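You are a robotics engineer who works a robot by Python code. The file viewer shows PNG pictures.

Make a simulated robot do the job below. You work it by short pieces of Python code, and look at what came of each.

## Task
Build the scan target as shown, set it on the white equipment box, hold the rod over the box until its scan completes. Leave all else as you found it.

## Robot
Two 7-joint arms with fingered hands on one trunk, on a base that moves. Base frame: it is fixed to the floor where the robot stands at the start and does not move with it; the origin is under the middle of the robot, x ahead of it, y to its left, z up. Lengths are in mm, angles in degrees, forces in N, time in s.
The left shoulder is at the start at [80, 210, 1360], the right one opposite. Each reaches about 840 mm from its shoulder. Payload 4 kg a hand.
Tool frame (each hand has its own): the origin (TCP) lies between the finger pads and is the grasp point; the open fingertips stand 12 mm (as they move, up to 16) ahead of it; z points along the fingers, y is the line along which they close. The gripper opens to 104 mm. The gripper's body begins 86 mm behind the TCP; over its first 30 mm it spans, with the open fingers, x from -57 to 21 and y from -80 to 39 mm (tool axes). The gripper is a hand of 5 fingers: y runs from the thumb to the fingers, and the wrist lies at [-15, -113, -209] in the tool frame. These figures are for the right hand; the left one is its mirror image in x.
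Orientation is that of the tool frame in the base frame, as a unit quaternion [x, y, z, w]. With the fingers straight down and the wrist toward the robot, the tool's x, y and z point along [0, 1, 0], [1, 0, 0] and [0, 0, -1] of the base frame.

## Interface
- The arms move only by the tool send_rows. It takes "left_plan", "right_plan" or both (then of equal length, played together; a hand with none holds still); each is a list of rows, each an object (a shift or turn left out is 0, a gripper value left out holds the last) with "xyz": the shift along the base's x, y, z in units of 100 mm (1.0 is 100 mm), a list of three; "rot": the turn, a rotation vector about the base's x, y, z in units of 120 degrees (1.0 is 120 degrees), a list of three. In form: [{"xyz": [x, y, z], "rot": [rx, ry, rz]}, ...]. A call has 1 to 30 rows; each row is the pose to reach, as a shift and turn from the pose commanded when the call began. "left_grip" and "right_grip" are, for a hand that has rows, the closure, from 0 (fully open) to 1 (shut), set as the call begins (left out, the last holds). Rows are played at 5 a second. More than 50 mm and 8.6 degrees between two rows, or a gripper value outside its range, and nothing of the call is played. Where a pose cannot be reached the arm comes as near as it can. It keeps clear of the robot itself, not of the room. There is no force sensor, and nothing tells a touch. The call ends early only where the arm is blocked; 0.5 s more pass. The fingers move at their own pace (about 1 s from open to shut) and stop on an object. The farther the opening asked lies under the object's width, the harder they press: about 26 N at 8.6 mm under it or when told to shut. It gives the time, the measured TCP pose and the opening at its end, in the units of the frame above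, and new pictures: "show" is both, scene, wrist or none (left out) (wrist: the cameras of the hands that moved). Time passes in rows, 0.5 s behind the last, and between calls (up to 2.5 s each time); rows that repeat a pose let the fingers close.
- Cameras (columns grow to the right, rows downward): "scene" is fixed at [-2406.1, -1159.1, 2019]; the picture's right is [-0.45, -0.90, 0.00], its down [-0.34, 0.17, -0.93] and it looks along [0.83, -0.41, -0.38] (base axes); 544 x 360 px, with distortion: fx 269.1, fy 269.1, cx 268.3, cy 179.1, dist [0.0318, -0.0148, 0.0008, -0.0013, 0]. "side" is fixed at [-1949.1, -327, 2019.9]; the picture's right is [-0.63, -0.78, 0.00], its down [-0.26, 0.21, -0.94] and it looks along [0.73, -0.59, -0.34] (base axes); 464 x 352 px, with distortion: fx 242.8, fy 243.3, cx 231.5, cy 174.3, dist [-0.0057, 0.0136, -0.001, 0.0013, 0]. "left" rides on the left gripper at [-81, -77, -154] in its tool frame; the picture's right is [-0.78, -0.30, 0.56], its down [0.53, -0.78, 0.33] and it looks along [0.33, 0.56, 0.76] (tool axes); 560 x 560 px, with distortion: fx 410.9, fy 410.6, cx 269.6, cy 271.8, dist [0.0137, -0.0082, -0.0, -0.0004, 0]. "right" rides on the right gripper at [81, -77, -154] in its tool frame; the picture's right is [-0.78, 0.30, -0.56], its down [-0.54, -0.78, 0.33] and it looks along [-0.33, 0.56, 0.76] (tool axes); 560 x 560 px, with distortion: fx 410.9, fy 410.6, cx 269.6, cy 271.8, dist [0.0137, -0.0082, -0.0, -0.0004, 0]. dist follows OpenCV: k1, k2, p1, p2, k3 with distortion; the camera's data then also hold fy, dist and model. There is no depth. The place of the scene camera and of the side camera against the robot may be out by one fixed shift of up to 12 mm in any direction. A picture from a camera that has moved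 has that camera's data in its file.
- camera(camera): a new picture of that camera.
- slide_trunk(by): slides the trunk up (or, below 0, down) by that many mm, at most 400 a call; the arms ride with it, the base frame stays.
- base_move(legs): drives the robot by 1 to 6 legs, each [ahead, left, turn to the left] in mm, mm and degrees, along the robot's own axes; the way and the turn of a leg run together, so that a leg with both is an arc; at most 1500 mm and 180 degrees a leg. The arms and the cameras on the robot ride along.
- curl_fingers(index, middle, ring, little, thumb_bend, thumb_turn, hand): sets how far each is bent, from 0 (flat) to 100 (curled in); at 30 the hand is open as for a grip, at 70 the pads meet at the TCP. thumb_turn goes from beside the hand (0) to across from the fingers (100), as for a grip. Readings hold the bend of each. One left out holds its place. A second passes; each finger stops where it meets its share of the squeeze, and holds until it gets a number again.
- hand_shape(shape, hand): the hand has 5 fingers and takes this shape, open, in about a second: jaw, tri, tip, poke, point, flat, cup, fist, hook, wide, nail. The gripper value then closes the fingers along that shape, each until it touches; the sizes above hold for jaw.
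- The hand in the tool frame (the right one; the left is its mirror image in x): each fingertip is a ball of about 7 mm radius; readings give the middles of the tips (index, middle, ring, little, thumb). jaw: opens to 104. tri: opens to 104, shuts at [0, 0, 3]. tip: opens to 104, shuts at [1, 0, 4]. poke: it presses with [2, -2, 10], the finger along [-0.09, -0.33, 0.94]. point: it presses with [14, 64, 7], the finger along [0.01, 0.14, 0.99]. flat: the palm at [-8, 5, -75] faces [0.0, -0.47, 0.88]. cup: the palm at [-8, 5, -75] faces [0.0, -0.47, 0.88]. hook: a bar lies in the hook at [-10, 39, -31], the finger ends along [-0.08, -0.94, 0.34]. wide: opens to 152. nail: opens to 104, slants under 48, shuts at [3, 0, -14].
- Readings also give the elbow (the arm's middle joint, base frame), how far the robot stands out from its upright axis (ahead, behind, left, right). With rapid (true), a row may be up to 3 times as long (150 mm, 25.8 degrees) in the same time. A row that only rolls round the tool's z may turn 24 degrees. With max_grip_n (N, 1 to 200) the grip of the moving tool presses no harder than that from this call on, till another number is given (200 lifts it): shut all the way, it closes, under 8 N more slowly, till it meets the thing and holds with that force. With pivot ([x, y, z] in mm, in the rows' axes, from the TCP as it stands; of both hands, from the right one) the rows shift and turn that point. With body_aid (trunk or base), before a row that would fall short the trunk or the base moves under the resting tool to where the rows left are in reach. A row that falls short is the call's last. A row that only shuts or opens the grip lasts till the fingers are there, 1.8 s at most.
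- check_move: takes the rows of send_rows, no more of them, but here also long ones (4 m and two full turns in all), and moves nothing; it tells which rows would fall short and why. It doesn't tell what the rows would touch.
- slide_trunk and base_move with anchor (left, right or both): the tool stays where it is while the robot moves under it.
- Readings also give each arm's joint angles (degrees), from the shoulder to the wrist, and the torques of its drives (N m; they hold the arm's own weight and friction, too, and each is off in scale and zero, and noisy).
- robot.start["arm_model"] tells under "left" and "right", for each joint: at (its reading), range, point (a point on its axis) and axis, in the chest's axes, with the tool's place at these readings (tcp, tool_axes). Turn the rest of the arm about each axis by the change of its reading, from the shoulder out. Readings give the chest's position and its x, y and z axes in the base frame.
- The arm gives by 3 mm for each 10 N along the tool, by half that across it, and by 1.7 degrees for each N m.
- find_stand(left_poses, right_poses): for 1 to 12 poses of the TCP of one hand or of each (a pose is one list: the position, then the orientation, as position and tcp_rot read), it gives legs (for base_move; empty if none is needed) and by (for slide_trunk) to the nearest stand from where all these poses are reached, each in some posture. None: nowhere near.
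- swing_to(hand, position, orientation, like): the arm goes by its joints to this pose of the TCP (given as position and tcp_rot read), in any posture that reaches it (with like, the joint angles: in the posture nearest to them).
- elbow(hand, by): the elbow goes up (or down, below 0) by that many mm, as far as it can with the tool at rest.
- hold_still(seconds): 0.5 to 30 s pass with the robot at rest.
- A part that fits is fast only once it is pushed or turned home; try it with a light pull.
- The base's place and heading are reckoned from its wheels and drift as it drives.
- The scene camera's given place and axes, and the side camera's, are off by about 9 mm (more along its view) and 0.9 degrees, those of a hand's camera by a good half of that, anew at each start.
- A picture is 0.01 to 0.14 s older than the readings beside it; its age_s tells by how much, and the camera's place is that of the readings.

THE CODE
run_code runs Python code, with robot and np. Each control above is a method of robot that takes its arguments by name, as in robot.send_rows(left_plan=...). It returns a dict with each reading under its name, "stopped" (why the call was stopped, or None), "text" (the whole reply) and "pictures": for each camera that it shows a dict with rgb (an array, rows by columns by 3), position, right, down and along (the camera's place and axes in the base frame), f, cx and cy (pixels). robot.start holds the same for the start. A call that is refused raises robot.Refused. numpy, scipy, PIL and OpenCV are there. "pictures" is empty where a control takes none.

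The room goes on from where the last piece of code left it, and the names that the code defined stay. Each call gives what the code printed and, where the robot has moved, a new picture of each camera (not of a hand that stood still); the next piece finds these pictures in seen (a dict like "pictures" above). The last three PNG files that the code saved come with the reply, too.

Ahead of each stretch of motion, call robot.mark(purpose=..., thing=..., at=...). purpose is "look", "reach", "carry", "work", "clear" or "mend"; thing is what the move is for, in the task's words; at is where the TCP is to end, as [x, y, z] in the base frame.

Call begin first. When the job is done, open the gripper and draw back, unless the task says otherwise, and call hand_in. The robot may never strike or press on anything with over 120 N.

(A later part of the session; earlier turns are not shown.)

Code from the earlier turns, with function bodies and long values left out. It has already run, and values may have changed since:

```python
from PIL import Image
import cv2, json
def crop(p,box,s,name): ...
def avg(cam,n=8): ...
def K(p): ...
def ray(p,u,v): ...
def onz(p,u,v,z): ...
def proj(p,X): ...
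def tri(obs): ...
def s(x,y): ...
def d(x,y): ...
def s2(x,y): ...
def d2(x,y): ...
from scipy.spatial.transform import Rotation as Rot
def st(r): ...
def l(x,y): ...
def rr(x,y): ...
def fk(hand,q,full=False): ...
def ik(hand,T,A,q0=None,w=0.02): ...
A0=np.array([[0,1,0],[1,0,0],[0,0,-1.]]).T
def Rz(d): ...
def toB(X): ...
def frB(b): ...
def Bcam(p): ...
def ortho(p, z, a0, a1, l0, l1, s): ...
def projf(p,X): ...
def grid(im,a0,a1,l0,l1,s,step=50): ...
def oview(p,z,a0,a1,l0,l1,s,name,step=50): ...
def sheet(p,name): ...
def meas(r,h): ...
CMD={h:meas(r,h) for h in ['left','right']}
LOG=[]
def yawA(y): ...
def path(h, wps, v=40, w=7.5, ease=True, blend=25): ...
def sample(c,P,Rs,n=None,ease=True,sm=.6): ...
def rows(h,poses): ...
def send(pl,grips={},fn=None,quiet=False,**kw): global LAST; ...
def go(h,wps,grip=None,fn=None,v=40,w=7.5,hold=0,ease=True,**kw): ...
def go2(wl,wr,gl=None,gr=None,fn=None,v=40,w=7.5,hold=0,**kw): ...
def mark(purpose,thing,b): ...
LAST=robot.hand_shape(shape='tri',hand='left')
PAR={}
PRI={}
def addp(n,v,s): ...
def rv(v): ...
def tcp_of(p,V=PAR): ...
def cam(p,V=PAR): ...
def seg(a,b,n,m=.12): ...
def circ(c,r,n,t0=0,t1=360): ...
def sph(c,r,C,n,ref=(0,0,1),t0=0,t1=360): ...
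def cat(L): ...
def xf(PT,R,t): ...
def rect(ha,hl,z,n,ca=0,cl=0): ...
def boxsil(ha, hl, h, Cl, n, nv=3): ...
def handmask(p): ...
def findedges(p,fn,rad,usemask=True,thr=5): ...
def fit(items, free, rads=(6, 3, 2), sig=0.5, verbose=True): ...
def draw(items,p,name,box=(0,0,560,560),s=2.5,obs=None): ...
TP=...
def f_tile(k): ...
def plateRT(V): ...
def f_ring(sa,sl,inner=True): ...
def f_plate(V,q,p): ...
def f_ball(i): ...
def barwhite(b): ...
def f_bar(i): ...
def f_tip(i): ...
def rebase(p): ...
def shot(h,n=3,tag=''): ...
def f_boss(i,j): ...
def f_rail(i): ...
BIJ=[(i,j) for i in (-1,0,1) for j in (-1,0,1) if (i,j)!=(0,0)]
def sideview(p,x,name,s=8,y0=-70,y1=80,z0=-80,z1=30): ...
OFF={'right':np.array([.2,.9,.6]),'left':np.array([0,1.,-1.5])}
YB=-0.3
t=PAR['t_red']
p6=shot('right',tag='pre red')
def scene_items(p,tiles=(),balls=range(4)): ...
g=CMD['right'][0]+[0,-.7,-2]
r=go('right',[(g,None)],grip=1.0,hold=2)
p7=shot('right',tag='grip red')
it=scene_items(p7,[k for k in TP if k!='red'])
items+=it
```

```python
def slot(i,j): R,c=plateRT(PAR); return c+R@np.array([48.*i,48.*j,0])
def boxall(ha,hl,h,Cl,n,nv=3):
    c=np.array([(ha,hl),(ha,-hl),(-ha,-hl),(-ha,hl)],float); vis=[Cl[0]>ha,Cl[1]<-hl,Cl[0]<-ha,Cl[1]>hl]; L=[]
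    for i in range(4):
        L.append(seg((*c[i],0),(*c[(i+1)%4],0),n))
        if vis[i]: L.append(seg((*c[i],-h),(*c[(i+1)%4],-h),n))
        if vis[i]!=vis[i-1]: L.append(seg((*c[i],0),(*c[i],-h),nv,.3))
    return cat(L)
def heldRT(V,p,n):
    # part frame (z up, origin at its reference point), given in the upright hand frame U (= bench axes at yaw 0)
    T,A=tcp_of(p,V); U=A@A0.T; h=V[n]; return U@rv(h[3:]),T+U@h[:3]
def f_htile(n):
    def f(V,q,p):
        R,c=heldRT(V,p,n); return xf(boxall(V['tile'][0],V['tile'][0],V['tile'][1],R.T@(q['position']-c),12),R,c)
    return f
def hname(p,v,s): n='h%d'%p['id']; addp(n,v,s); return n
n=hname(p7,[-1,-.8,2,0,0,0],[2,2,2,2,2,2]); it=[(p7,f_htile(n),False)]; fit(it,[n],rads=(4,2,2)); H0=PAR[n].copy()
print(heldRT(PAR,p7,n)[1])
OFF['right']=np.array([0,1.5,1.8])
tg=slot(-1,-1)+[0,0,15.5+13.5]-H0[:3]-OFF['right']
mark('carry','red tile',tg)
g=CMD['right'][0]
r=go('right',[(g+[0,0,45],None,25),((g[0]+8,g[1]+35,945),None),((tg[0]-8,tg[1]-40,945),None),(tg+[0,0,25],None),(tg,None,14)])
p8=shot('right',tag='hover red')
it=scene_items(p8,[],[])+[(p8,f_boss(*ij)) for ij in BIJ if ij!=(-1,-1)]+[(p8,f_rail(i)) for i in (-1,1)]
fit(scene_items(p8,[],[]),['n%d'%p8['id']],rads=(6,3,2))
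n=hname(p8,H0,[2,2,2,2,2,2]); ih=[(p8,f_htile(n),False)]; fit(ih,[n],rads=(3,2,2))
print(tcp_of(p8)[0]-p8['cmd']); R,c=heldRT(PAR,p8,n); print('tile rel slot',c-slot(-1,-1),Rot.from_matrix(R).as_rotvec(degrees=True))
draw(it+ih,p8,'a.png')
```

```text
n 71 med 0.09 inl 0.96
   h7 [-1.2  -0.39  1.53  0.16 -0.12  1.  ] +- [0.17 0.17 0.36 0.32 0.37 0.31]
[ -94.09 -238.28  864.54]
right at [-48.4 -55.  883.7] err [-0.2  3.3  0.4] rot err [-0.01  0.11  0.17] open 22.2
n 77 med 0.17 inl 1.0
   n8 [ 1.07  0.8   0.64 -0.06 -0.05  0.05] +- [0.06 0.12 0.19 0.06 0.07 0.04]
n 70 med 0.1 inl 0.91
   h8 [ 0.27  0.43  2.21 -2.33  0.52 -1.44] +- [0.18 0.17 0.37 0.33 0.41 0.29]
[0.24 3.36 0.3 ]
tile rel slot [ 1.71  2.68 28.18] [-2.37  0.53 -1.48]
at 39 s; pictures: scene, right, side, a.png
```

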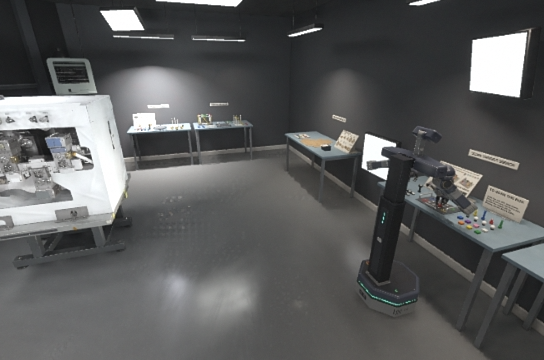

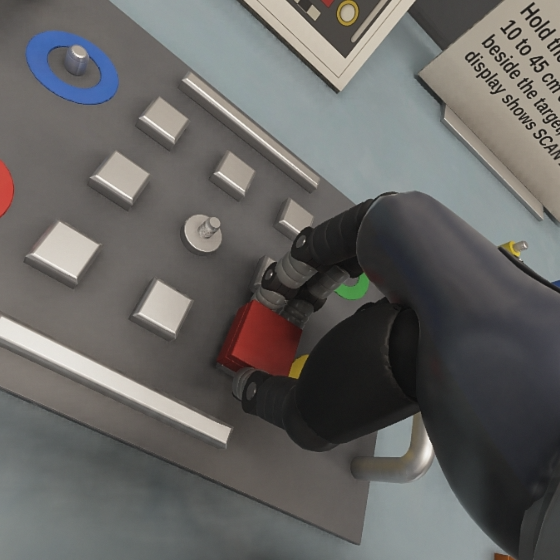

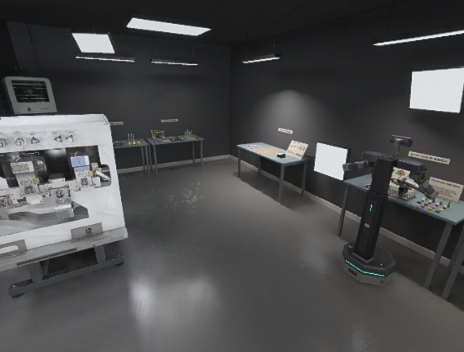

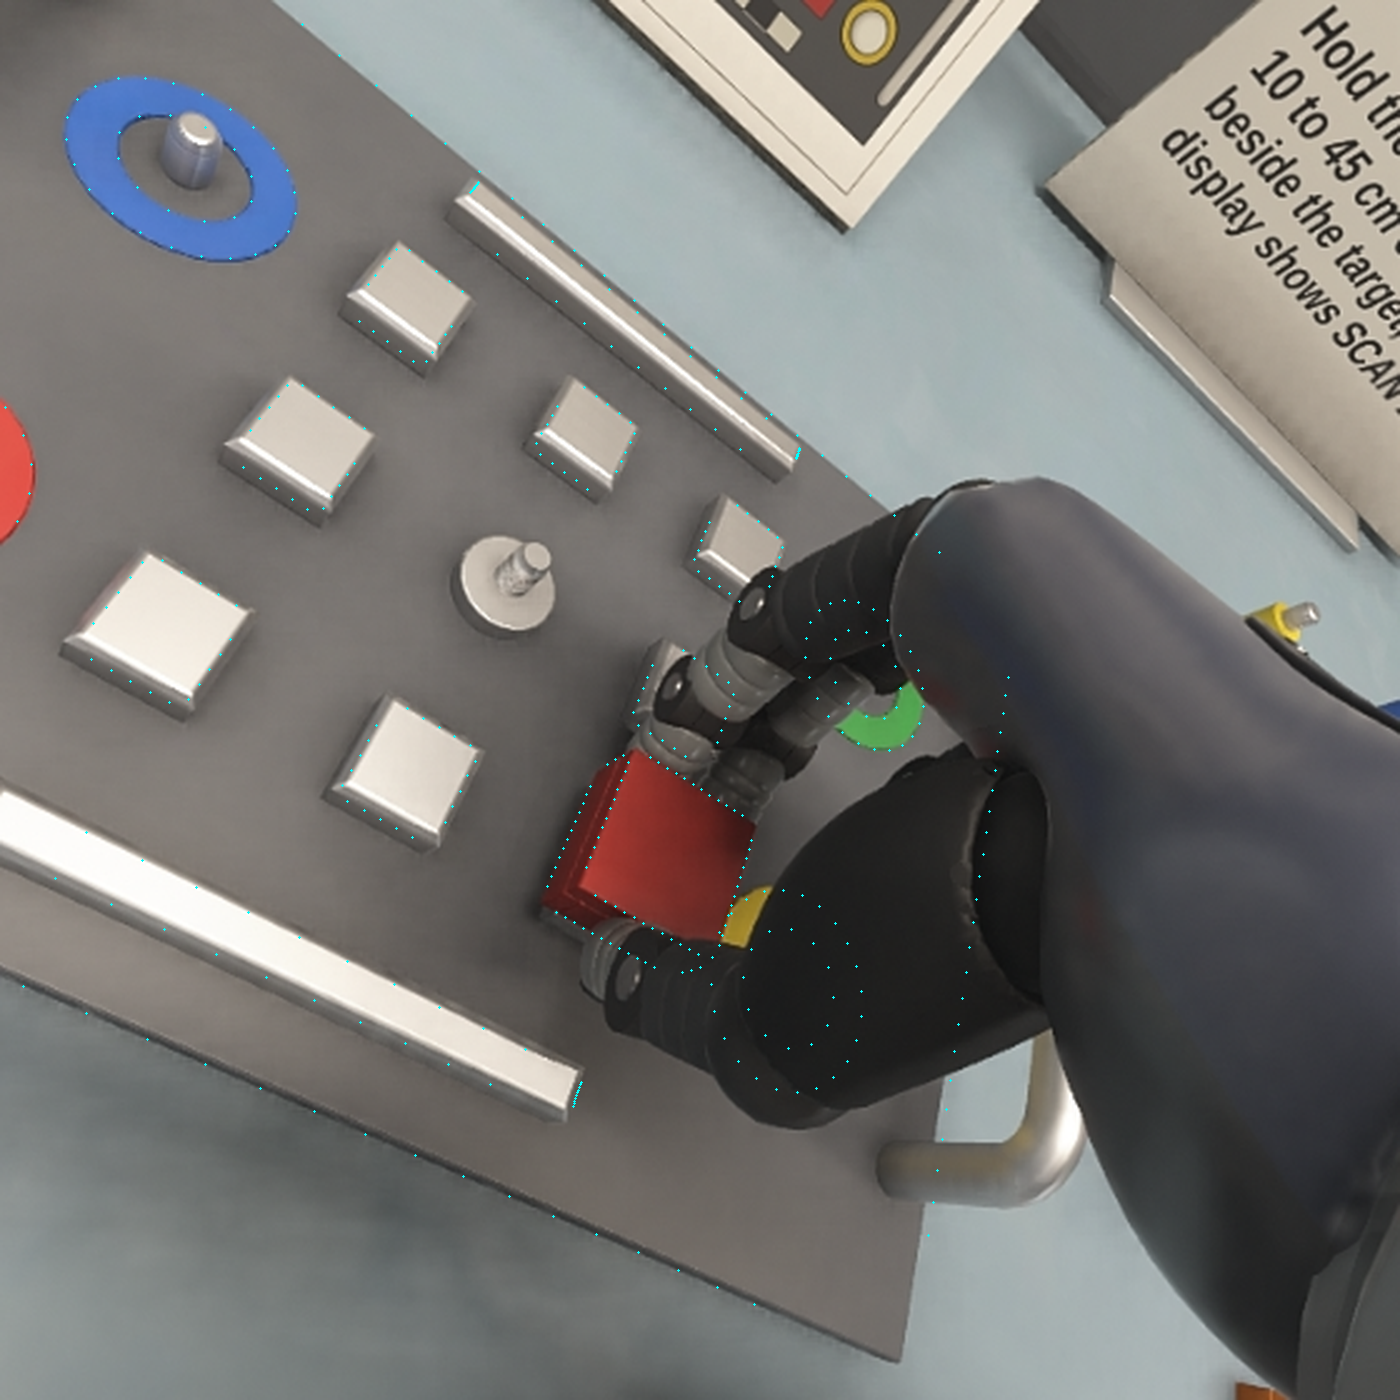

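```python
print(LAST['right_fingertips'],LAST['right_bend'])
addp('boss',[48,48,8.5,9,10,7.5],[.3,.3,1,2,1,2]); addp('rail',[87,52,3,9,1.5],[1,2,1,2,.5])
def chamf(ha,hl,h,ch,hc,Cl,n):
    # top edges on the far sides, bottom edges on the near sides
    c=np.array([(1,1),(1,-1),(-1,-1),(-1,1)],float); vis=[Cl[0]>ha,Cl[1]<-hl,Cl[0]<-ha,Cl[1]>hl]; L=[]
    for i in range(4):
        a,b=c[i],c[(i+1)%4]; m=max(2,int(n*(hl if i%2==0 else ha)/10))
        if vis[i]: L.append(seg((*(a*[ha+ch,hl+ch]),0),(*(b*[ha+ch,hl+ch]),0),m))
        else: L.append(seg((*(a*[ha,hl]),h),(*(b*[ha,hl]),h),m))
    return cat(L)
def f_boss(i,j):
    def f(V,q,p):
        R,c=plateRT(V); b=V['boss']; c=c+R@np.array([i*b[0],j*b[1],0])
        return xf(chamf(b[2],b[2],b[3],b[4]-b[2],0,R.T@(q['position']-c),6),R,c)
    return f
def f_rail(i):
    def f(V,q,p):
        R,c=plateRT(V); b=V['rail']; c=c+R@np.array([i*b[0],0,0])
        return xf(chamf(b[2],b[1],b[3],b[4],0,R.T@(q['position']-c),4),R,c)
    return f
items+=scene_items(p8,[],[])
it2=[]
for p in [LOG[2],LOG[5],p8]: it2+=[(p,f_boss(*ij)) for ij in BIJ if not(p is p8 and ij[1]==-1 and ij[0]<1)]+[(p,f_rail(i)) for i in (-1,1)]
fit(it2,['boss','rail'],rads=(3,2,1.5))
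free=[k for k in PAR if not(k[0]=='h' and k[1:].isdigit())]
obs=fit(items+it2,free,rads=(3,2,1.5))
draw(items+it2,p8,'a.png',(0,20,330,460),3.6)
```

```text
[[7.6, 19.2, 3.6], [-10.0, 17.8, 2.9], [-24.6, -5.8, -64.5], [-37.0, -6.9, -69.9], [1.2, -19.9, 2.5]] [61.0, 62.0, 100.0, 100.0, 59.0, 100.0]
n 347 med 0.19 inl 0.9
   boss [48.26 48.11  9.12  8.4   8.89  7.5 ] +- [0.06 0.04 0.07 0.14 0.05 2.  ]
   rail [86.91 52.02  2.67  9.51  2.5 ] +- [0.04 0.16 0.08 0.14 0.1 ]
n 2217 med 0.13 inl 0.96
   m_left [-0.16  0.25  1.4   0.08  0.04  0.54] +- [0.54 0.55 0.6  0.1  0.1  0.1 ]
   m_right [ 0.39 -2.56 -4.25  0.06  0.1   0.61] +- [0.45 0.47 0.69 0.07 0.06 0.09]
   zt [848.93] +- [0.87]
   tile [14.89 15.53] +- [0.04 0.16]
   plate [-2.47 -9.77 -0.41  8.94] +- [0.6  0.33 0.08 0.39]
   pd [150.19 104.21  98.19  45.16  21.75  12.8 ] +- [0.21 0.16 0.14 0.08 0.04 0.04]
   t_red [ -94.58 -239.15   -0.43] +- [0.56 0.42 0.27]
   t_orange [ -95.15 -304.19   -0.21] +- [0.61 0.48 0.55]
   t_yellow [ -95.68 -369.07   -0.34] +- [0.64 0.55 0.37]
   t_green [ -96.14 -434.08   -0.6 ] +- [0.7  0.62 0.36]
   t_blue [ -24.58 -239.74   -0.54] +- [0.61 0.4  0.31]
   t_purple [ -25.05 -304.8    -0.41] +- [0.64 0.46 0.46]
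   t_pink [ -25.75 -369.56   -0.28] +- [0.68 0.53 0.56]
   t_white [ -26.04 -435.08   -0.18] +- [0.74 0.61 0.57]
   b0 [  55.31 -240.44] +- [0.7  0.41]
   b1 [  54.83 -305.53] +- [0.72 0.48]
   b2 [  53.97 -370.57] +- [0.74 0.54]
   b3 [  53.53 -435.53] +- [0.79 0.61]
   ball [14.35 23.28] +- [0.06 0.3 ]
   bar [ 9.1  58.19 13.99] +- [0.04 0.17 0.68]
   bar0 [-40.46 281.59  -0.34] +- [0.76 0.61 0.13]
   bar1 [-100.66  282.04   -0.41] +- [0.72 0.62 0.11]
   tipr [6.81] +- [0.09]
   n0 [ 0.19 -0.75  0.34  0.06  0.01  0.  ] +- [0.57 0.54 0.52 0.08 0.08 0.06]
   n1 [-0.66 -0.68 -0.08 -0.1   0.08  0.  ] +- [0.57 0.56 0.6  0.08 0.08 0.08]
   n2 [ 0.41 -0.99 -0.7   0.01 -0.02 -0.08] +- [0.47 0.46 0.42 0.08 0.08 0.06]
   n3 [-0.13  0.46 -0.16  0.01 -0.01 -0.08] +- [0.42 0.42 0.4  0.07 0.08 0.05]
   n4 [-1.54  0.67 -0.53 -0.06  0.01  0.04] +- [0.53 0.5  0.49 0.08 0.09 0.07]
   n5 [-0.25 -0.03  0.42  0.06 -0.09  0.08] +- [0.31 0.31 0.32 0.06 0.07 0.05]
   boss [48.06 48.04  8.96  8.73  8.95  7.5 ] +- [0.1  0.09 0.08 0.16 0.06 2.  ]
   rail [86.72 51.93  2.71  9.46  2.45] +- [0.14 0.19 0.09 0.15 0.13]
   n6 [ 0.75  0.23  0.2   0.01  0.09 -0.03] +- [0.33 0.31 0.34 0.06 0.07 0.05]
   n7 [ 0.97  1.07  0.21  0.02 -0.02 -0.02] +- [0.33 0.31 0.35 0.07 0.07 0.05]
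   n8 [ 0.3   0.11  0.32  0.   -0.04  0.04] +- [0.34 0.38 0.41 0.07 0.07 0.05]
at 39 s; pictures: a.png
```

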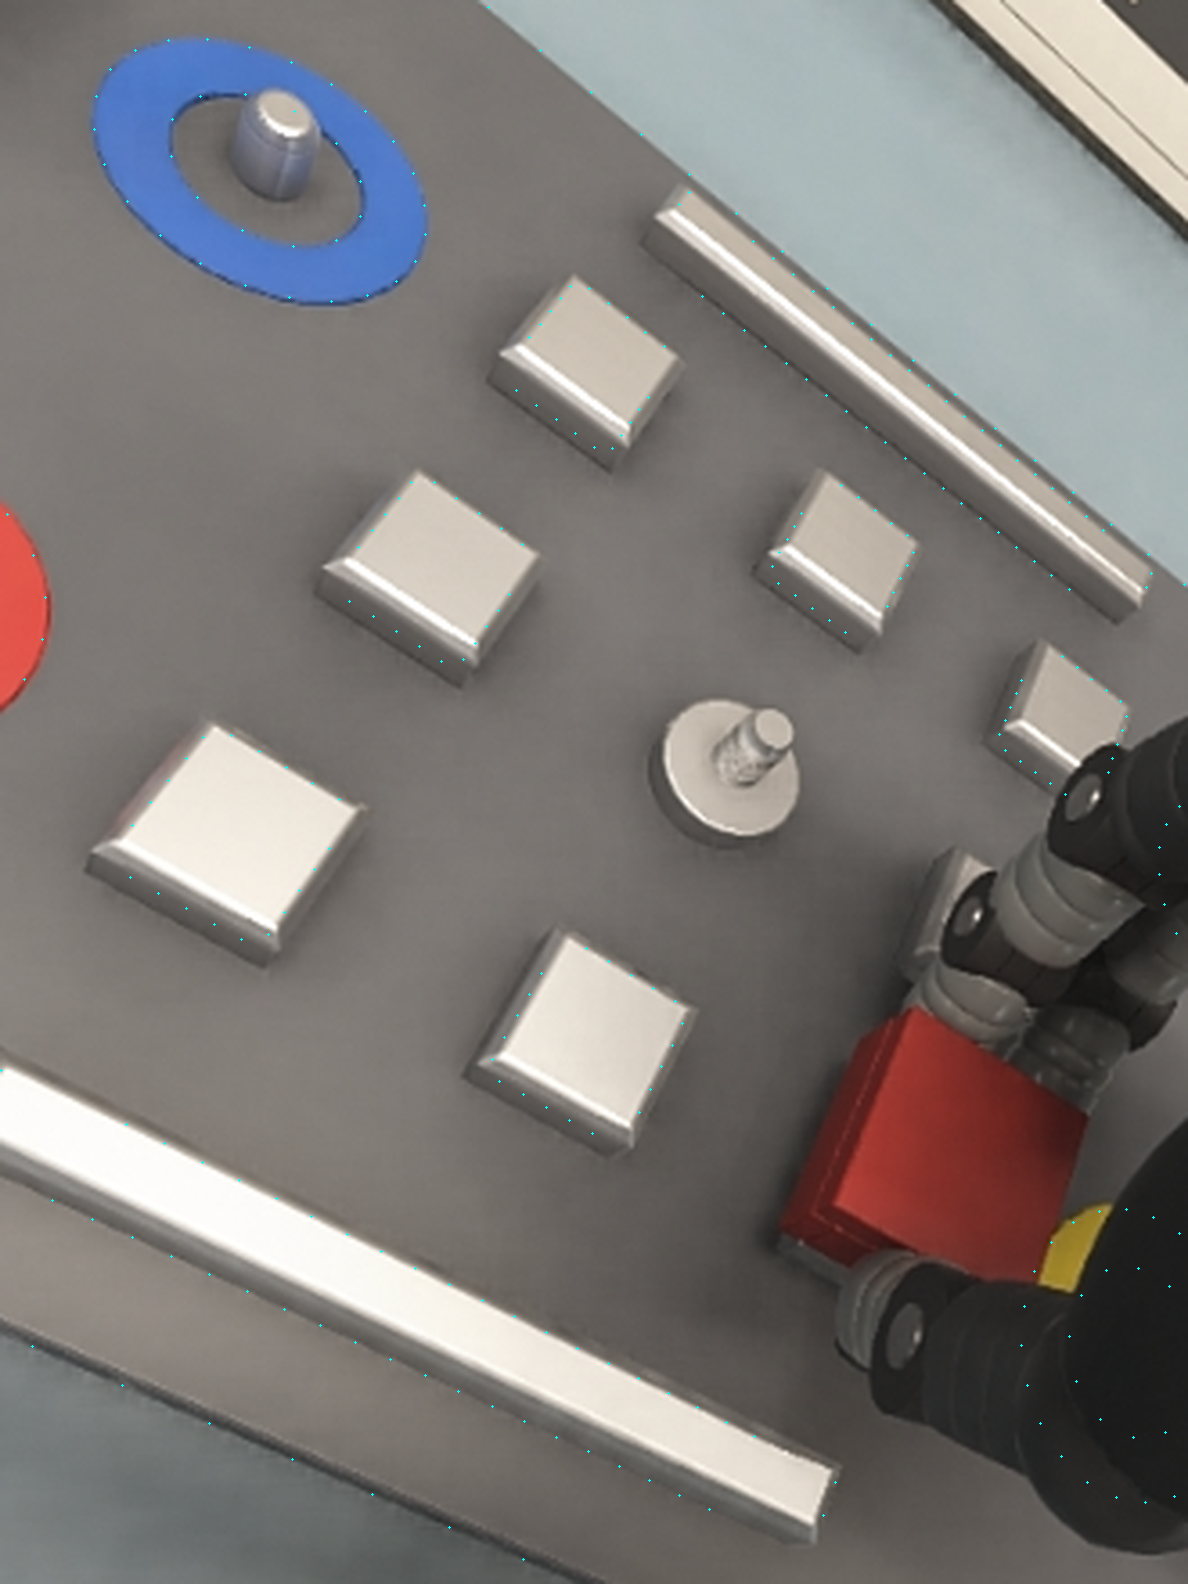

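```python
PAR['boss'][4]=10.6; PRI['boss'][4]=10.6; fit(it2,['boss'],rads=(1.5,1.5))
def align(h,p,n,ctarget,Rtarget,piv=np.zeros(3)):
    R,c=heldRT(PAR,p,n); dR=Rtarget@R.T; T=tcp_of(p)[0]
    Tn=ctarget+dR@(T-c)
    return CMD[h][0]+(Tn-T), dR@CMD[h][1]
def RP(): return plateRT(PAR)[0]
def relrep(p,n,tgt,Rt=None,depth=0):
    R,c=heldRT(PAR,p,n); Rt=RP() if Rt is None else Rt
    print('part rel',(c-tgt).round(2),'bottom xy',(c-R[:,2]*depth-tgt)[:2].round(2),'rot',Rot.from_matrix(R@Rt.T).as_rotvec(degrees=True).round(1),'| tcp-cmd',(tcp_of(p)[0]-p['cmd']).round(1),'in hand',PAR[n].round(1))
PLACED={}
def f_ptile(i,j,yaw=0):
    def f(V,q,p):
        R,c=plateRT(V); c=c+R@np.array([i*48,j*48,V['ptile'][0]])
        return xf(boxall(V['tile'][0],V['tile'][0],V['tile'][1],R.T@(q['position']-c),8),R,c)
    return f
addp('ptile',[15.3],1)
def plate_items(p,skip=()):
    it=scene_items(p,[],[])
    for ij in BIJ:
        if ij in skip: continue
        it.append((p,f_ptile(*ij)) if ij in PLACED else (p,f_boss(*ij)))
    it+=[(p,f_rail(i)) for i in (-1,1) if ('bar',i) not in PLACED and ('bar',i) not in skip]
    return it
def locate(p,it,first=None,rads=(5,3,1.5)):
    n='n%d'%p['id']; addp(n,np.zeros(6),[.8,.8,.8,.1,.1,.1])
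    obs=fit(it,[n],rads=rads,verbose=False)
    q=cam(p); rs=np.concatenate([((projf(q,o['fn'](PAR,q,p)[0][o['idx']])-o['e'])*o['n']).sum(1) for o in obs])
    print('loc n',len(rs),'inl',(abs(rs)<.8).mean().round(2),PAR[n].round(2),'T',tcp_of(p)[0].round(1))
def heldfit(p,H,fn=None,s=(2,2,2,2,2,2),rads=(4,2,1.5)):
    n=hname(p,H,list(s)); ih=[(p,(fn or f_htile)(n),False)]; obs=fit(ih,[n],rads=rads,verbose=False)
    q=cam(p); rs=np.concatenate([((projf(q,o['fn'](PAR,q,p)[0][o['idx']])-o['e'])*o['n']).sum(1) for o in obs])
    print('held n',len(rs),'inl',(abs(rs)<.8).mean().round(2)); return n,ih
n,ih=heldfit(p8,PAR['h8']); relrep(p8,n,slot(-1,-1),depth=15.5)
pos,A=align('right',p8,n,slot(-1,-1)+[0,0,15.5+11],RP())
r=go('right',[(pos,A,4)])
p9=shot('right'); it=plate_items(p9,[(-1,-1),(0,-1)]); locate(p9,it); n,ih=heldfit(p9,PAR[n]); relrep(p9,n,slot(-1,-1),depth=15.5)
draw(it+ih,p9,'a.png',(120,230,340,460),6)
```

```text
n 361 med 0.16 inl 0.94
   boss [47.96 48.14  8.86  8.9  11.28  7.5 ] +- [0.04 0.05 0.07 0.14 0.04 2.  ]
held n 70 inl 0.93
part rel [ 2.18  2.3  27.88] bottom xy [1.94 1.64] rot [-2.4  0.9 -1.2] | tcp-cmd [-0.5  2.7 -0. ] in hand [ 0.1  0.5  2.5 -2.4  0.9 -1.6]
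right at [-53.4 -59.8 882.8] err [-3.   0.7  0.9] rot err [-0.26 -0.2  -0.01] open 22.2
loc n 275 inl 0.93 [ 0.05  0.34  0.09  0.06  0.02 -0.01] T [-51.6 -59.2 882.7]
held n 68 inl 0.93
part rel [-0.96 -1.37 27.64] bottom xy [-0.98 -1.44] rot [-0.3  0.  -0.8] | tcp-cmd [-1.3  1.3  0.8] in hand [-0.1  0.5  2.8 -2.5  1.2 -2.1]
at 39 s; pictures: scene, right, side, a.png
```

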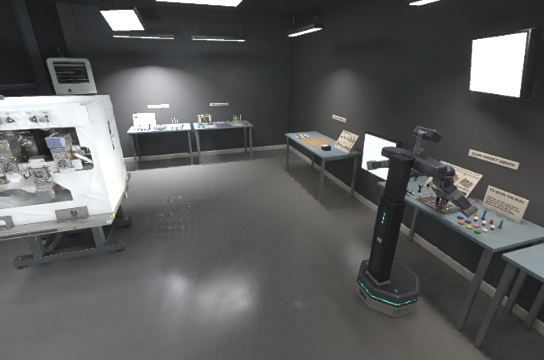

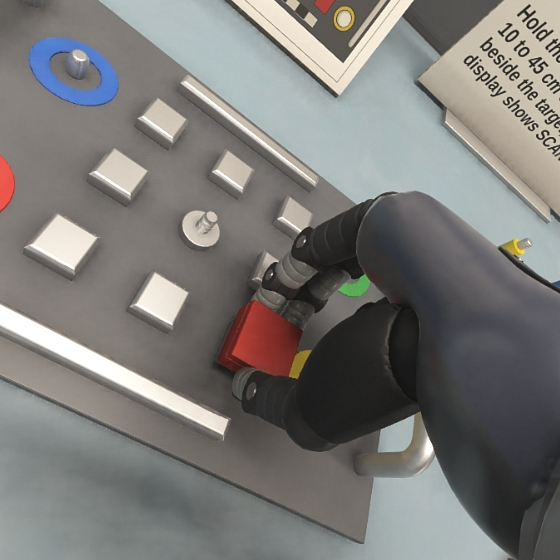

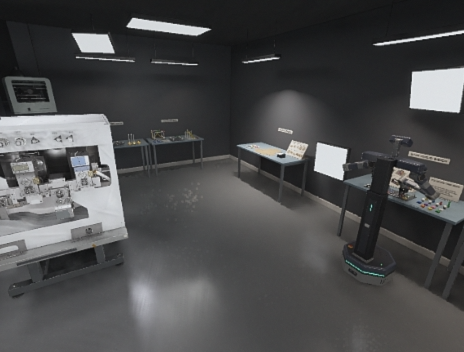

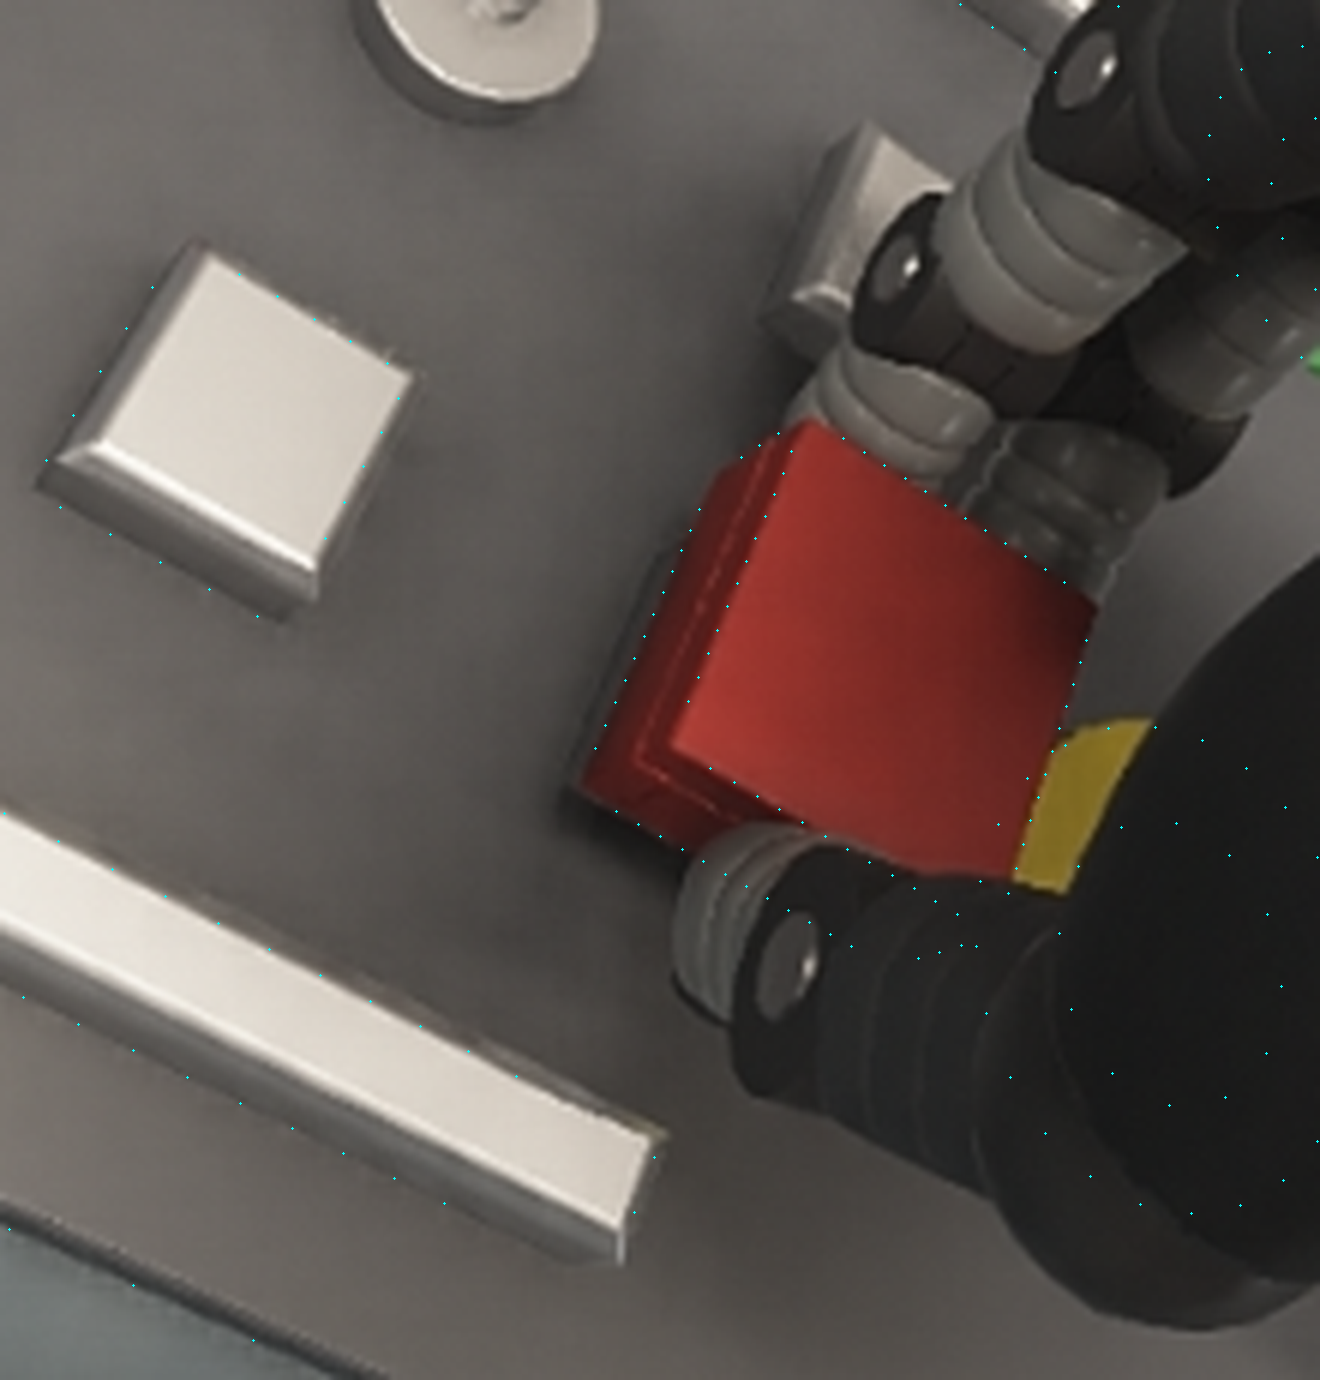

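```python
PAR['rail'][4]=1.8
p=shot('right'); it=plate_items(p,[(-1,-1),(0,-1)]); locate(p,it); n,ih=heldfit(p,PAR[n]); relrep(p,n,slot(-1,-1),depth=15.5)
tq0=np.array(LAST['right_joint torques'])
pos,A=align('right',p,n,slot(-1,-1)+[0,0,15.5],RP())
mark('work','red tile',pos)
r=go('right',[(pos+[0,0,10.5],A,3),(pos,None,3)])
print(np.array(r['right_joint torques'])-tq0)
p=shot('right'); it=plate_items(p,[(-1,-1),(0,-1)]); locate(p,it); n,ih=heldfit(p,PAR[n]); relrep(p,n,slot(-1,-1),depth=15.5)
draw(it+ih,p,'a.png',(120,230,340,460),6)
```

```text
loc n 274 inl 0.88 [ 0.04  0.35  0.09  0.04  0.   -0.02] T [-51.6 -59.2 882.7]
held n 68 inl 0.93
part rel [-1.   -1.33 27.7 ] bottom xy [-1.02 -1.41] rot [-0.3  0.1 -0.8] | tcp-cmd [-1.3  1.3  0.8] in hand [-0.1  0.5  2.9 -2.5  1.2 -2.1]
right at [-51.4 -57.8 871.9] err [-2.   1.4  2.3] rot err [-0.03  0.13  0.23] open 22.8
[ 0.54 -1.9  -1.65 -0.92  0.48 -0.66 -0.03]
loc n 272 inl 0.93 [ 0.14 -0.85 -0.34 -0.09  0.06  0.11] T [-50.7 -56.9 871.5]
held n 67 inl 0.96
part rel [ 0.19  0.06 16.5 ] bottom xy [0.14 0.28] rot [0.8 0.2 2. ] | tcp-cmd [-1.3  2.3  1.8] in hand [ 0.1 -0.4  2.9 -1.8  0.9 -0.3]
at 41 s; pictures: scene, right, side, a.png
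```

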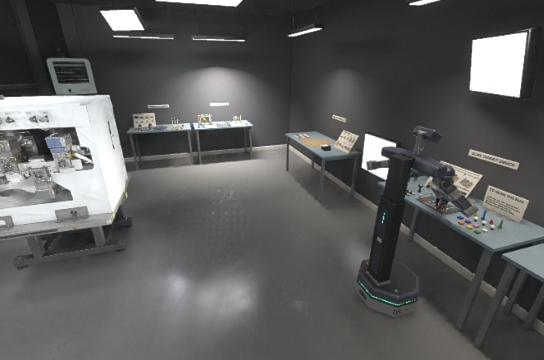

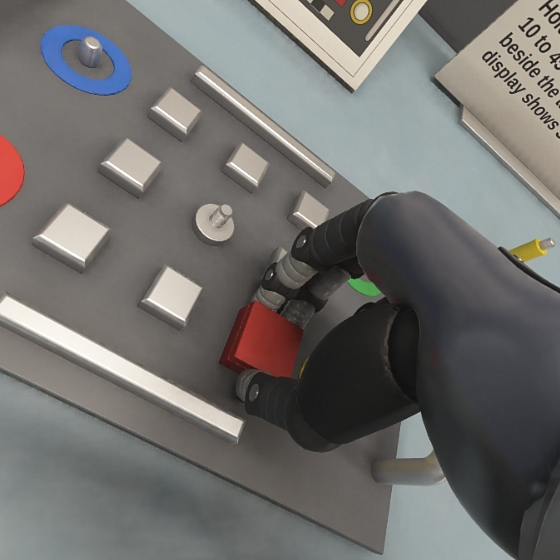

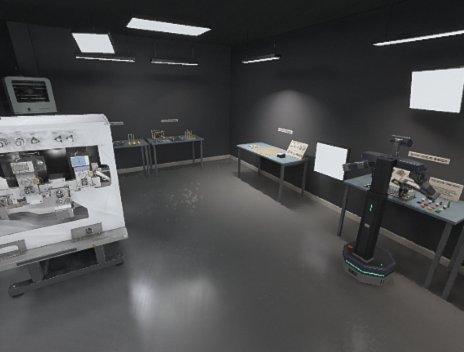

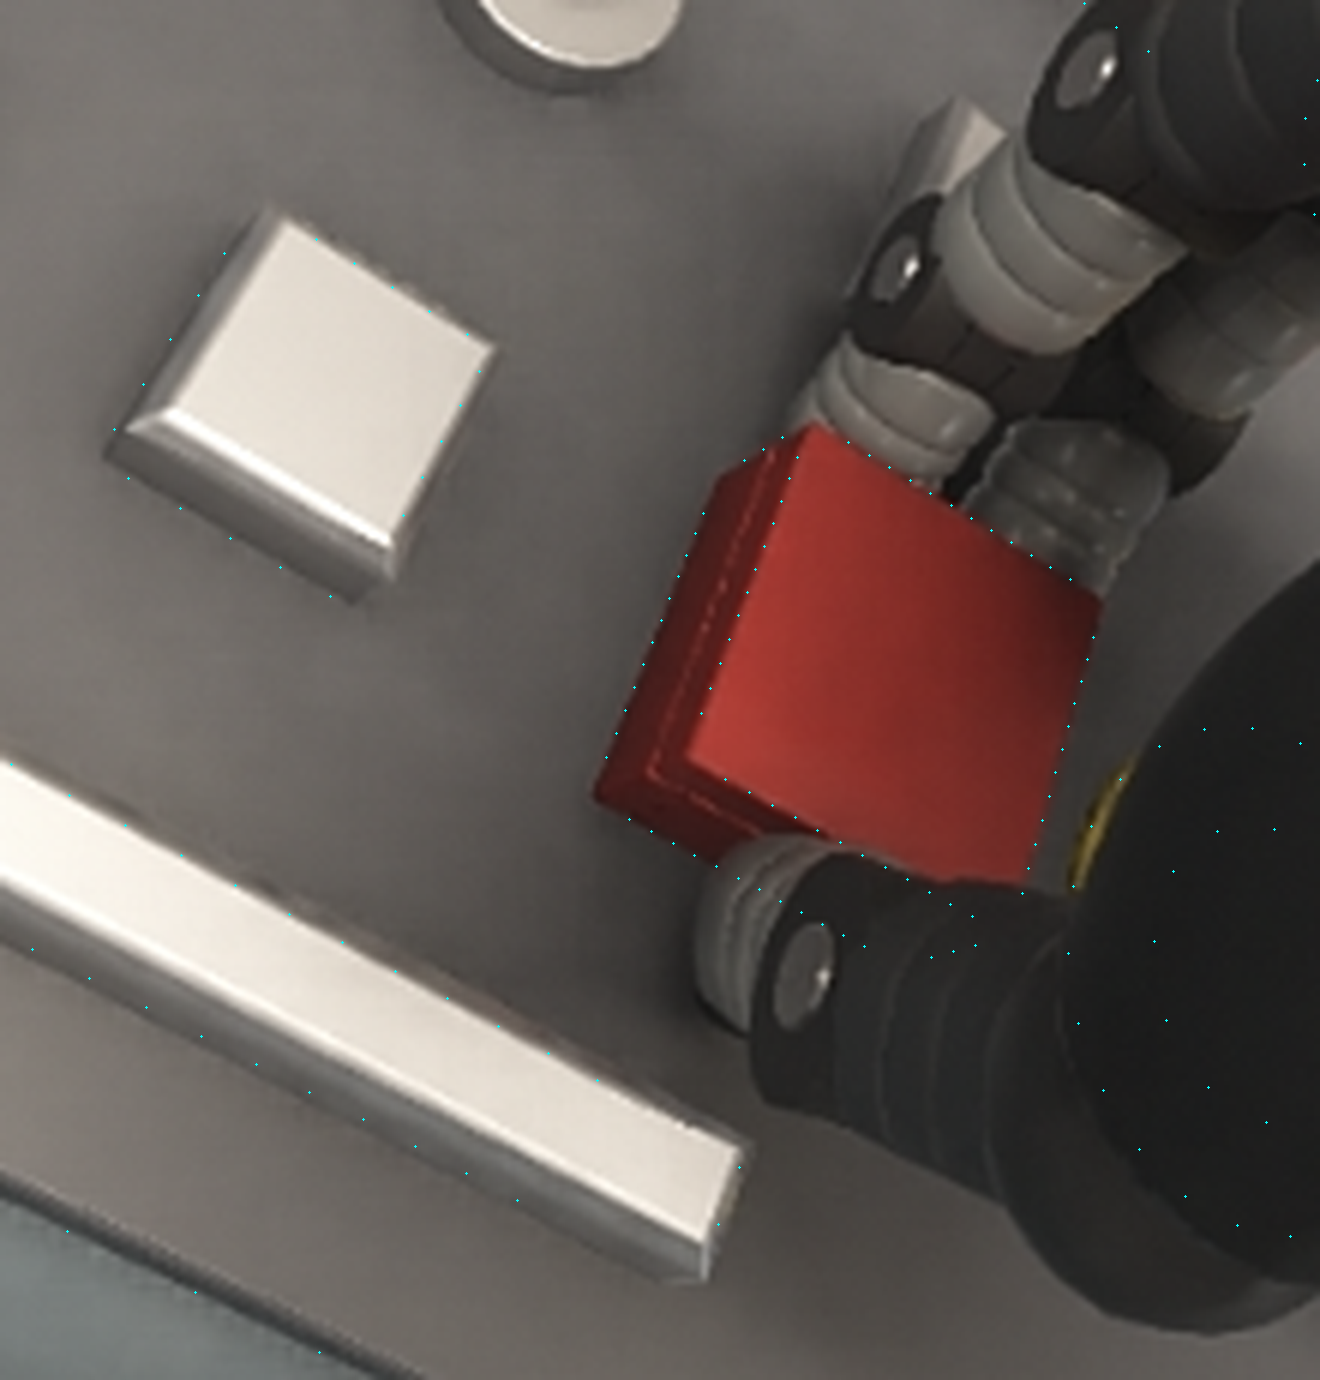

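```python
def jac(h,q):
    q=np.array(q,float); T0,A_=fk(h,q); J=np.zeros((6,7))
    for i in range(7):
        dq=q.copy(); dq[i]+=.01; T,A=fk(h,dq); J[:3,i]=(T-T0)/np.radians(.01)/1000; J[3:,i]=Rot.from_matrix(A@A_.T).as_rotvec()/np.radians(.01)
    return J
def force(h,tq0,r=None):
    r=r or LAST; J=jac(h,r[h+'_joint angles']); dt=np.array(r[h+'_joint torques'])-tq0
    return np.linalg.lstsq(J[:3].T,dt,rcond=None)[0].round(1)
print('F before',force('right',tq0))
seat=CMD['right'][0].copy()
r=go('right',[(seat+[0,0,-5.5],None,2.5)])
print('F',force('right',tq0),r['right_fingertips'])
p=shot('right'); it=plate_items(p,[(-1,-1),(0,-1)]); locate(p,it); n,ih=heldfit(p,PAR[n]); relrep(p,n,slot(-1,-1),depth=15.5)
draw(it+ih,p,'a.png',(120,230,340,460),6)
```

```text
F before [-2.5 -2.5 -4.2]
right at [-52.1 -56.  870.4] err [-2.8  3.2  6.3] rot err [0.19 0.27 0.12] open 22.8
F [  1.2   1.6 -13.6] [[8.1, 17.8, 3.4], [-9.6, 19.0, 2.8], [-24.6, -5.8, -64.5], [-37.0, -6.9, -69.9], [0.9, -21.1, 2.1]]
loc n 273 inl 0.89 [ 0.13 -0.99 -0.55 -0.04 -0.01  0.09] T [-50.6 -56.6 870.5]
held n 69 inl 0.97
part rel [ 0.15  0.34 15.62] bottom xy [0.12 0.35] rot [0.  0.1 2. ] | tcp-cmd [-1.3  2.6  6.3] in hand [ 0.  -0.3  3.  -2.8  0.8 -0.2]
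at 42 s; pictures: scene, side, a.png
```

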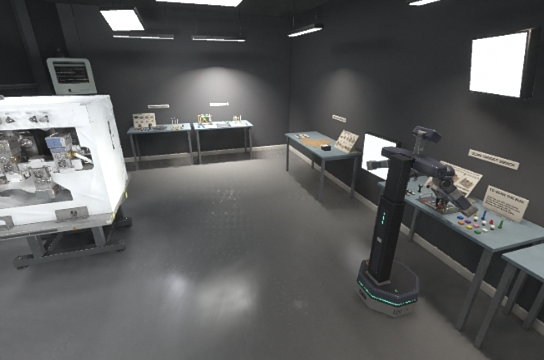

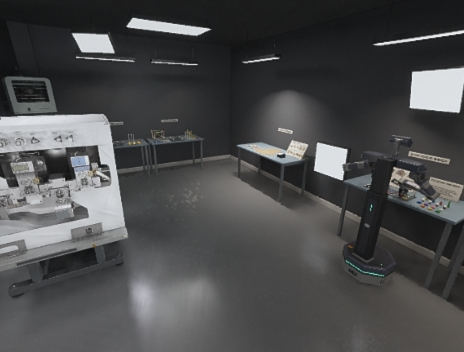

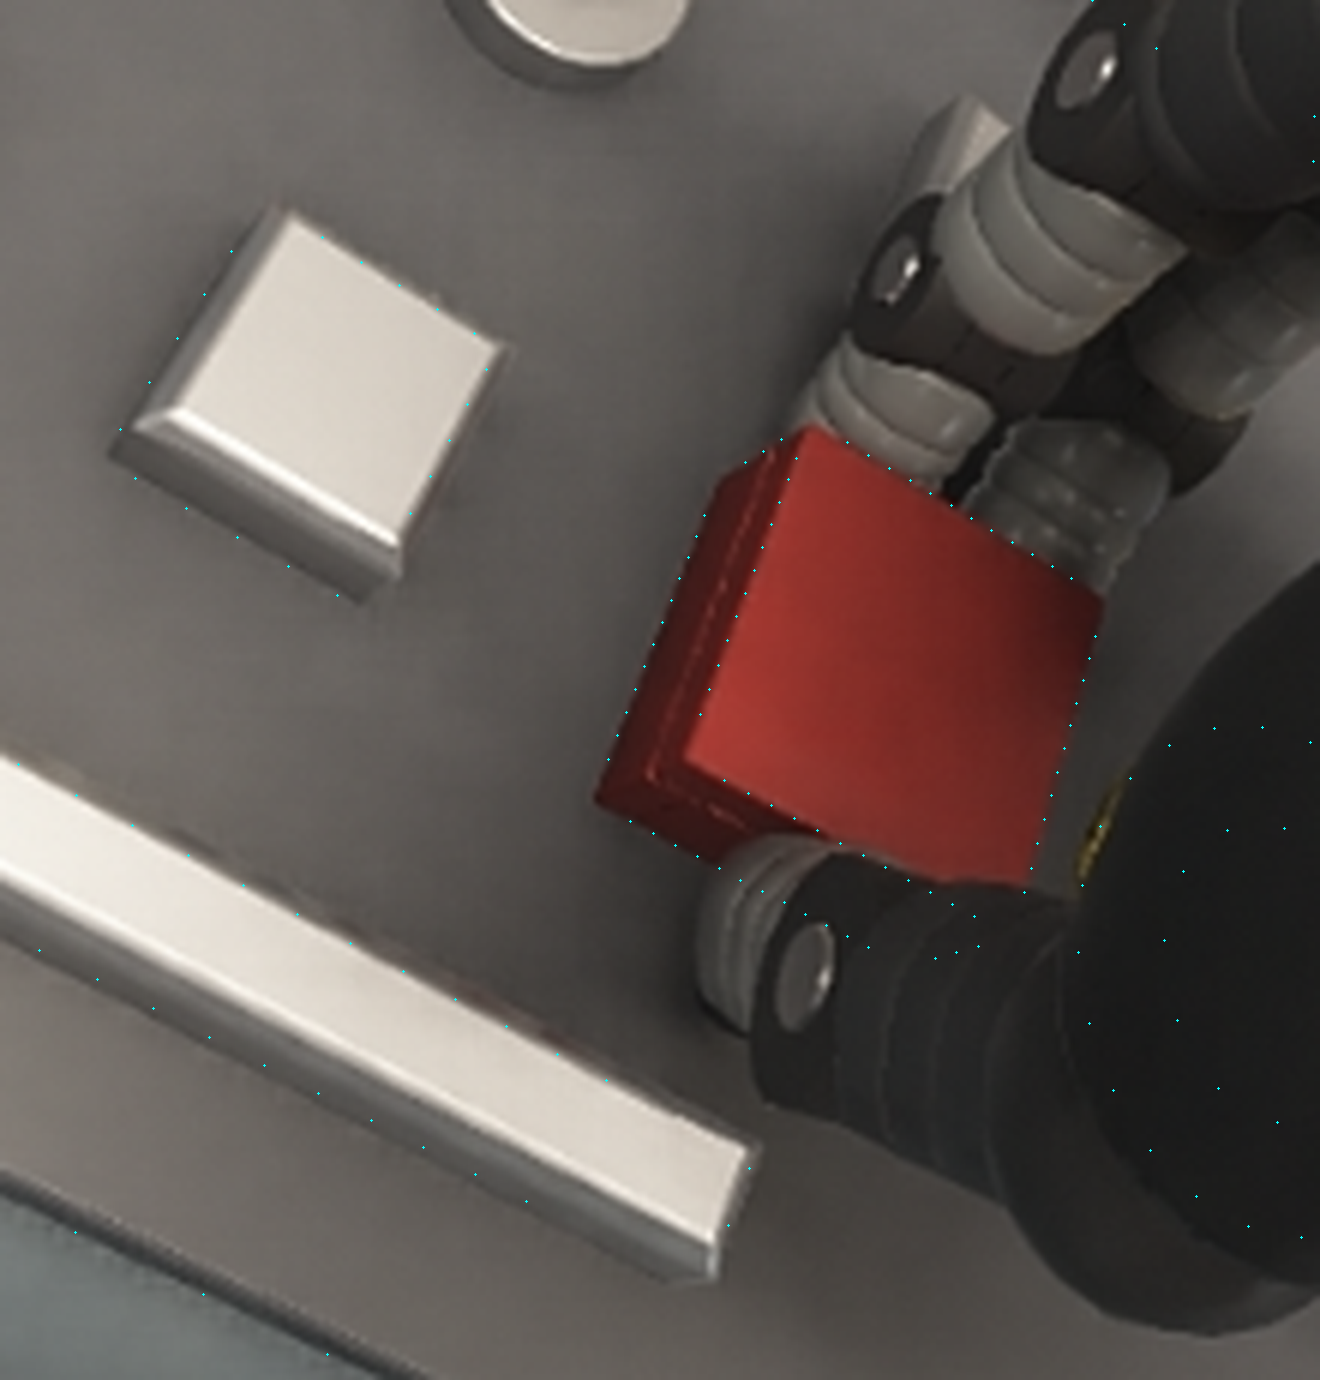

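```python
r=go('right',[(seat+[0,0,2.5],None,3)])
print('F',force('right',tq0),r['right_fingertips'])
p=shot('right'); it=plate_items(p,[(-1,-1),(0,-1)]); locate(p,it); n,ih=heldfit(p,PAR[n]); relrep(p,n,slot(-1,-1),depth=15.5)
```

```text
right at [-51.6 -57.6 871.2] err [-2.3  1.5 -0.9] rot err [-0.03  0.13  0.23] open 22.7
F [-2.  -3.9  5.7] [[8.0, 19.1, 3.3], [-9.6, 19.0, 2.8], [-24.6, -5.8, -64.5], [-37.0, -6.9, -69.9], [-0.4, -19.2, 2.6]]
loc n 273 inl 0.9 [-0.12  0.08  0.3  -0.09  0.03  0.04] T [-50.7 -56.8 871.1]
held n 69 inl 0.97
part rel [ 0.3   0.16 15.32] bottom xy [0.28 0.14] rot [-0.1  0.1  2.2] | tcp-cmd [-1.4  2.3 -1. ] in hand [ 0.2 -0.3  2.1 -2.7  1.  -0.1]
at 43 s; pictures: scene, side
```

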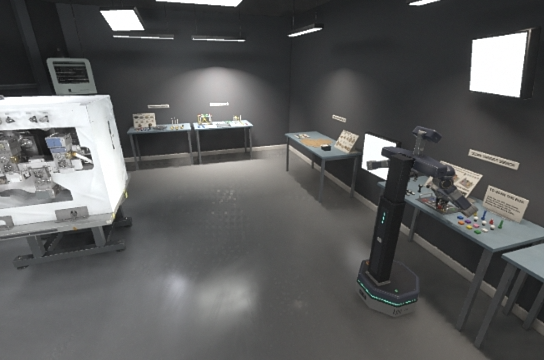

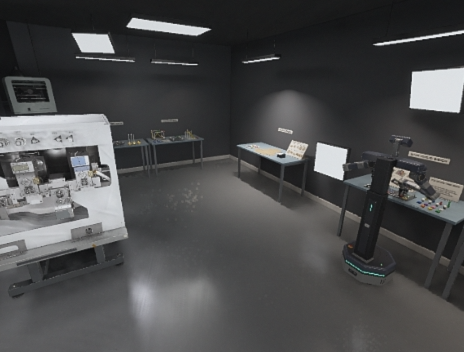

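```python
PLACED[(-1,-1)]='red'; REM=[k for k in TP if k!='red']
YB=-0.4; OFF['right']=np.array([-.5,1.5,1.8]); ZC=942
def over(a,b,zc=ZC,up=22,dn=22,A=None,vend=13,vup=22):
    a=np.array(a,float);b=np.array(b,float); d=(b-a)*[1,1,0]; L=np.linalg.norm(d); e=d/L*min(35,L/4)
    za=max(zc,a[2]+up+1); zb=max(zc,b[2]+dn+1)
    return [(a+[0,0,up],None,vup),((a[0]+e[0],a[1]+e[1],za),None),((b[0]-e[0],b[1]-e[1],zb),A),(b+[0,0,dn],None),(b,None,vend)]
def run(h,wps,grip=None,pre=0,fn=None,hold=0,**kw):
    poses=[CMD[h]]*pre+sample(*path(h,wps)); poses+=[poses[-1]]*hold
    while len(poses)>30:
        send({h:poses[:30]},{h:grip},fn,**kw); poses=poses[30:]; grip=None
    return send({h:poses},{h:grip},fn,**kw)
def table_items(p,excl=()): return scene_items(p,[k for k in REM if k not in excl],BALLS)
BALLS=[0,1,2,3]
def reach_tile(k,yaw=0,op=42):
    t=PAR['t_'+k]; U=Rz(YB+yaw); g=np.array([t[0],t[1],863.3])+U@np.array([.5,.3,0])-OFF['right']
    mark('clear','tile',CMD['right'][0]+[0,0,20]); mark('reach',k+' tile',g)
    run('right',over(CMD['right'][0],g,A=U@A0),grip=1-op/104,pre=2)
    p=shot('right',tag='pre '+k); it=table_items(p); locate(p,it,rads=(6,3,1.5))
    err=tcp_of(p)[0]-(g+OFF['right']); print('grasp err',err.round(1)); return p,it,err
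def carry_tile(k,ij,err,yaw=0):
    U=Rz(YB+yaw); g=CMD['right'][0]-np.where(abs(err)>1,err,0)
    go('right',[(g,None)],grip=1.0,fn=200,hold=2,quiet=True)
    REM.remove(k)
    tg=slot(*ij)+[0,0,15.5+13.5]-U@np.array([-.3,0,2.2])-np.array([-.7,2.2,.6])
    mark('carry',k+' tile',tg)
    run('right',over(g,tg,up=30))
    p=shot('right',tag='hover '+k); it=plate_items(p,[ij]); locate(p,it); n,ih=heldfit(p,[-.3,0,2.2,0,0,0],rads=(6,3,2,1.5)); relrep(p,n,slot(*ij),RP()@Rz(yaw),15.5)
    draw(it+ih,p,'a.png',(60,120,400,500),3.5); return p,n
p,it,err=reach_tile('orange')
if abs(err).max()<4: p,n=carry_tile('orange',(1,-1),err)
else: draw(it,p,'a.png')
```

```text
right at [ -95.5 -305.4  863.6] err [-1.4 -0.   2.1] rot err [ 0.12 -0.1   0.27] open 40.1
loc n 149 inl 0.92 [-0.36  0.38  0.26  0.19  0.06  0.03] T [ -94.9 -305.1  863.1]
grasp err [-0.2 -1.2 -0.2]
right at [ 43.7 -60.3 884.5] err [-2.5 -0.   0.4] rot err [0.   0.   0.16] open 21.0
loc n 167 inl 0.77 [ 0.74 -1.18  0.21  0.01  0.06  0.02] T [ 44.3 -59.  884.8]
held n 68 inl 0.94
part rel [-0.27 -0.64 28.86] bottom xy [-0.65 -1.09] rot [-1.7  1.4  1.1] | tcp-cmd [-1.9  1.4  0.8] in hand [ 0.6  0.2  1.9 -1.7  1.3  1. ]
at 51 s; pictures: scene, right, side, a.png
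```

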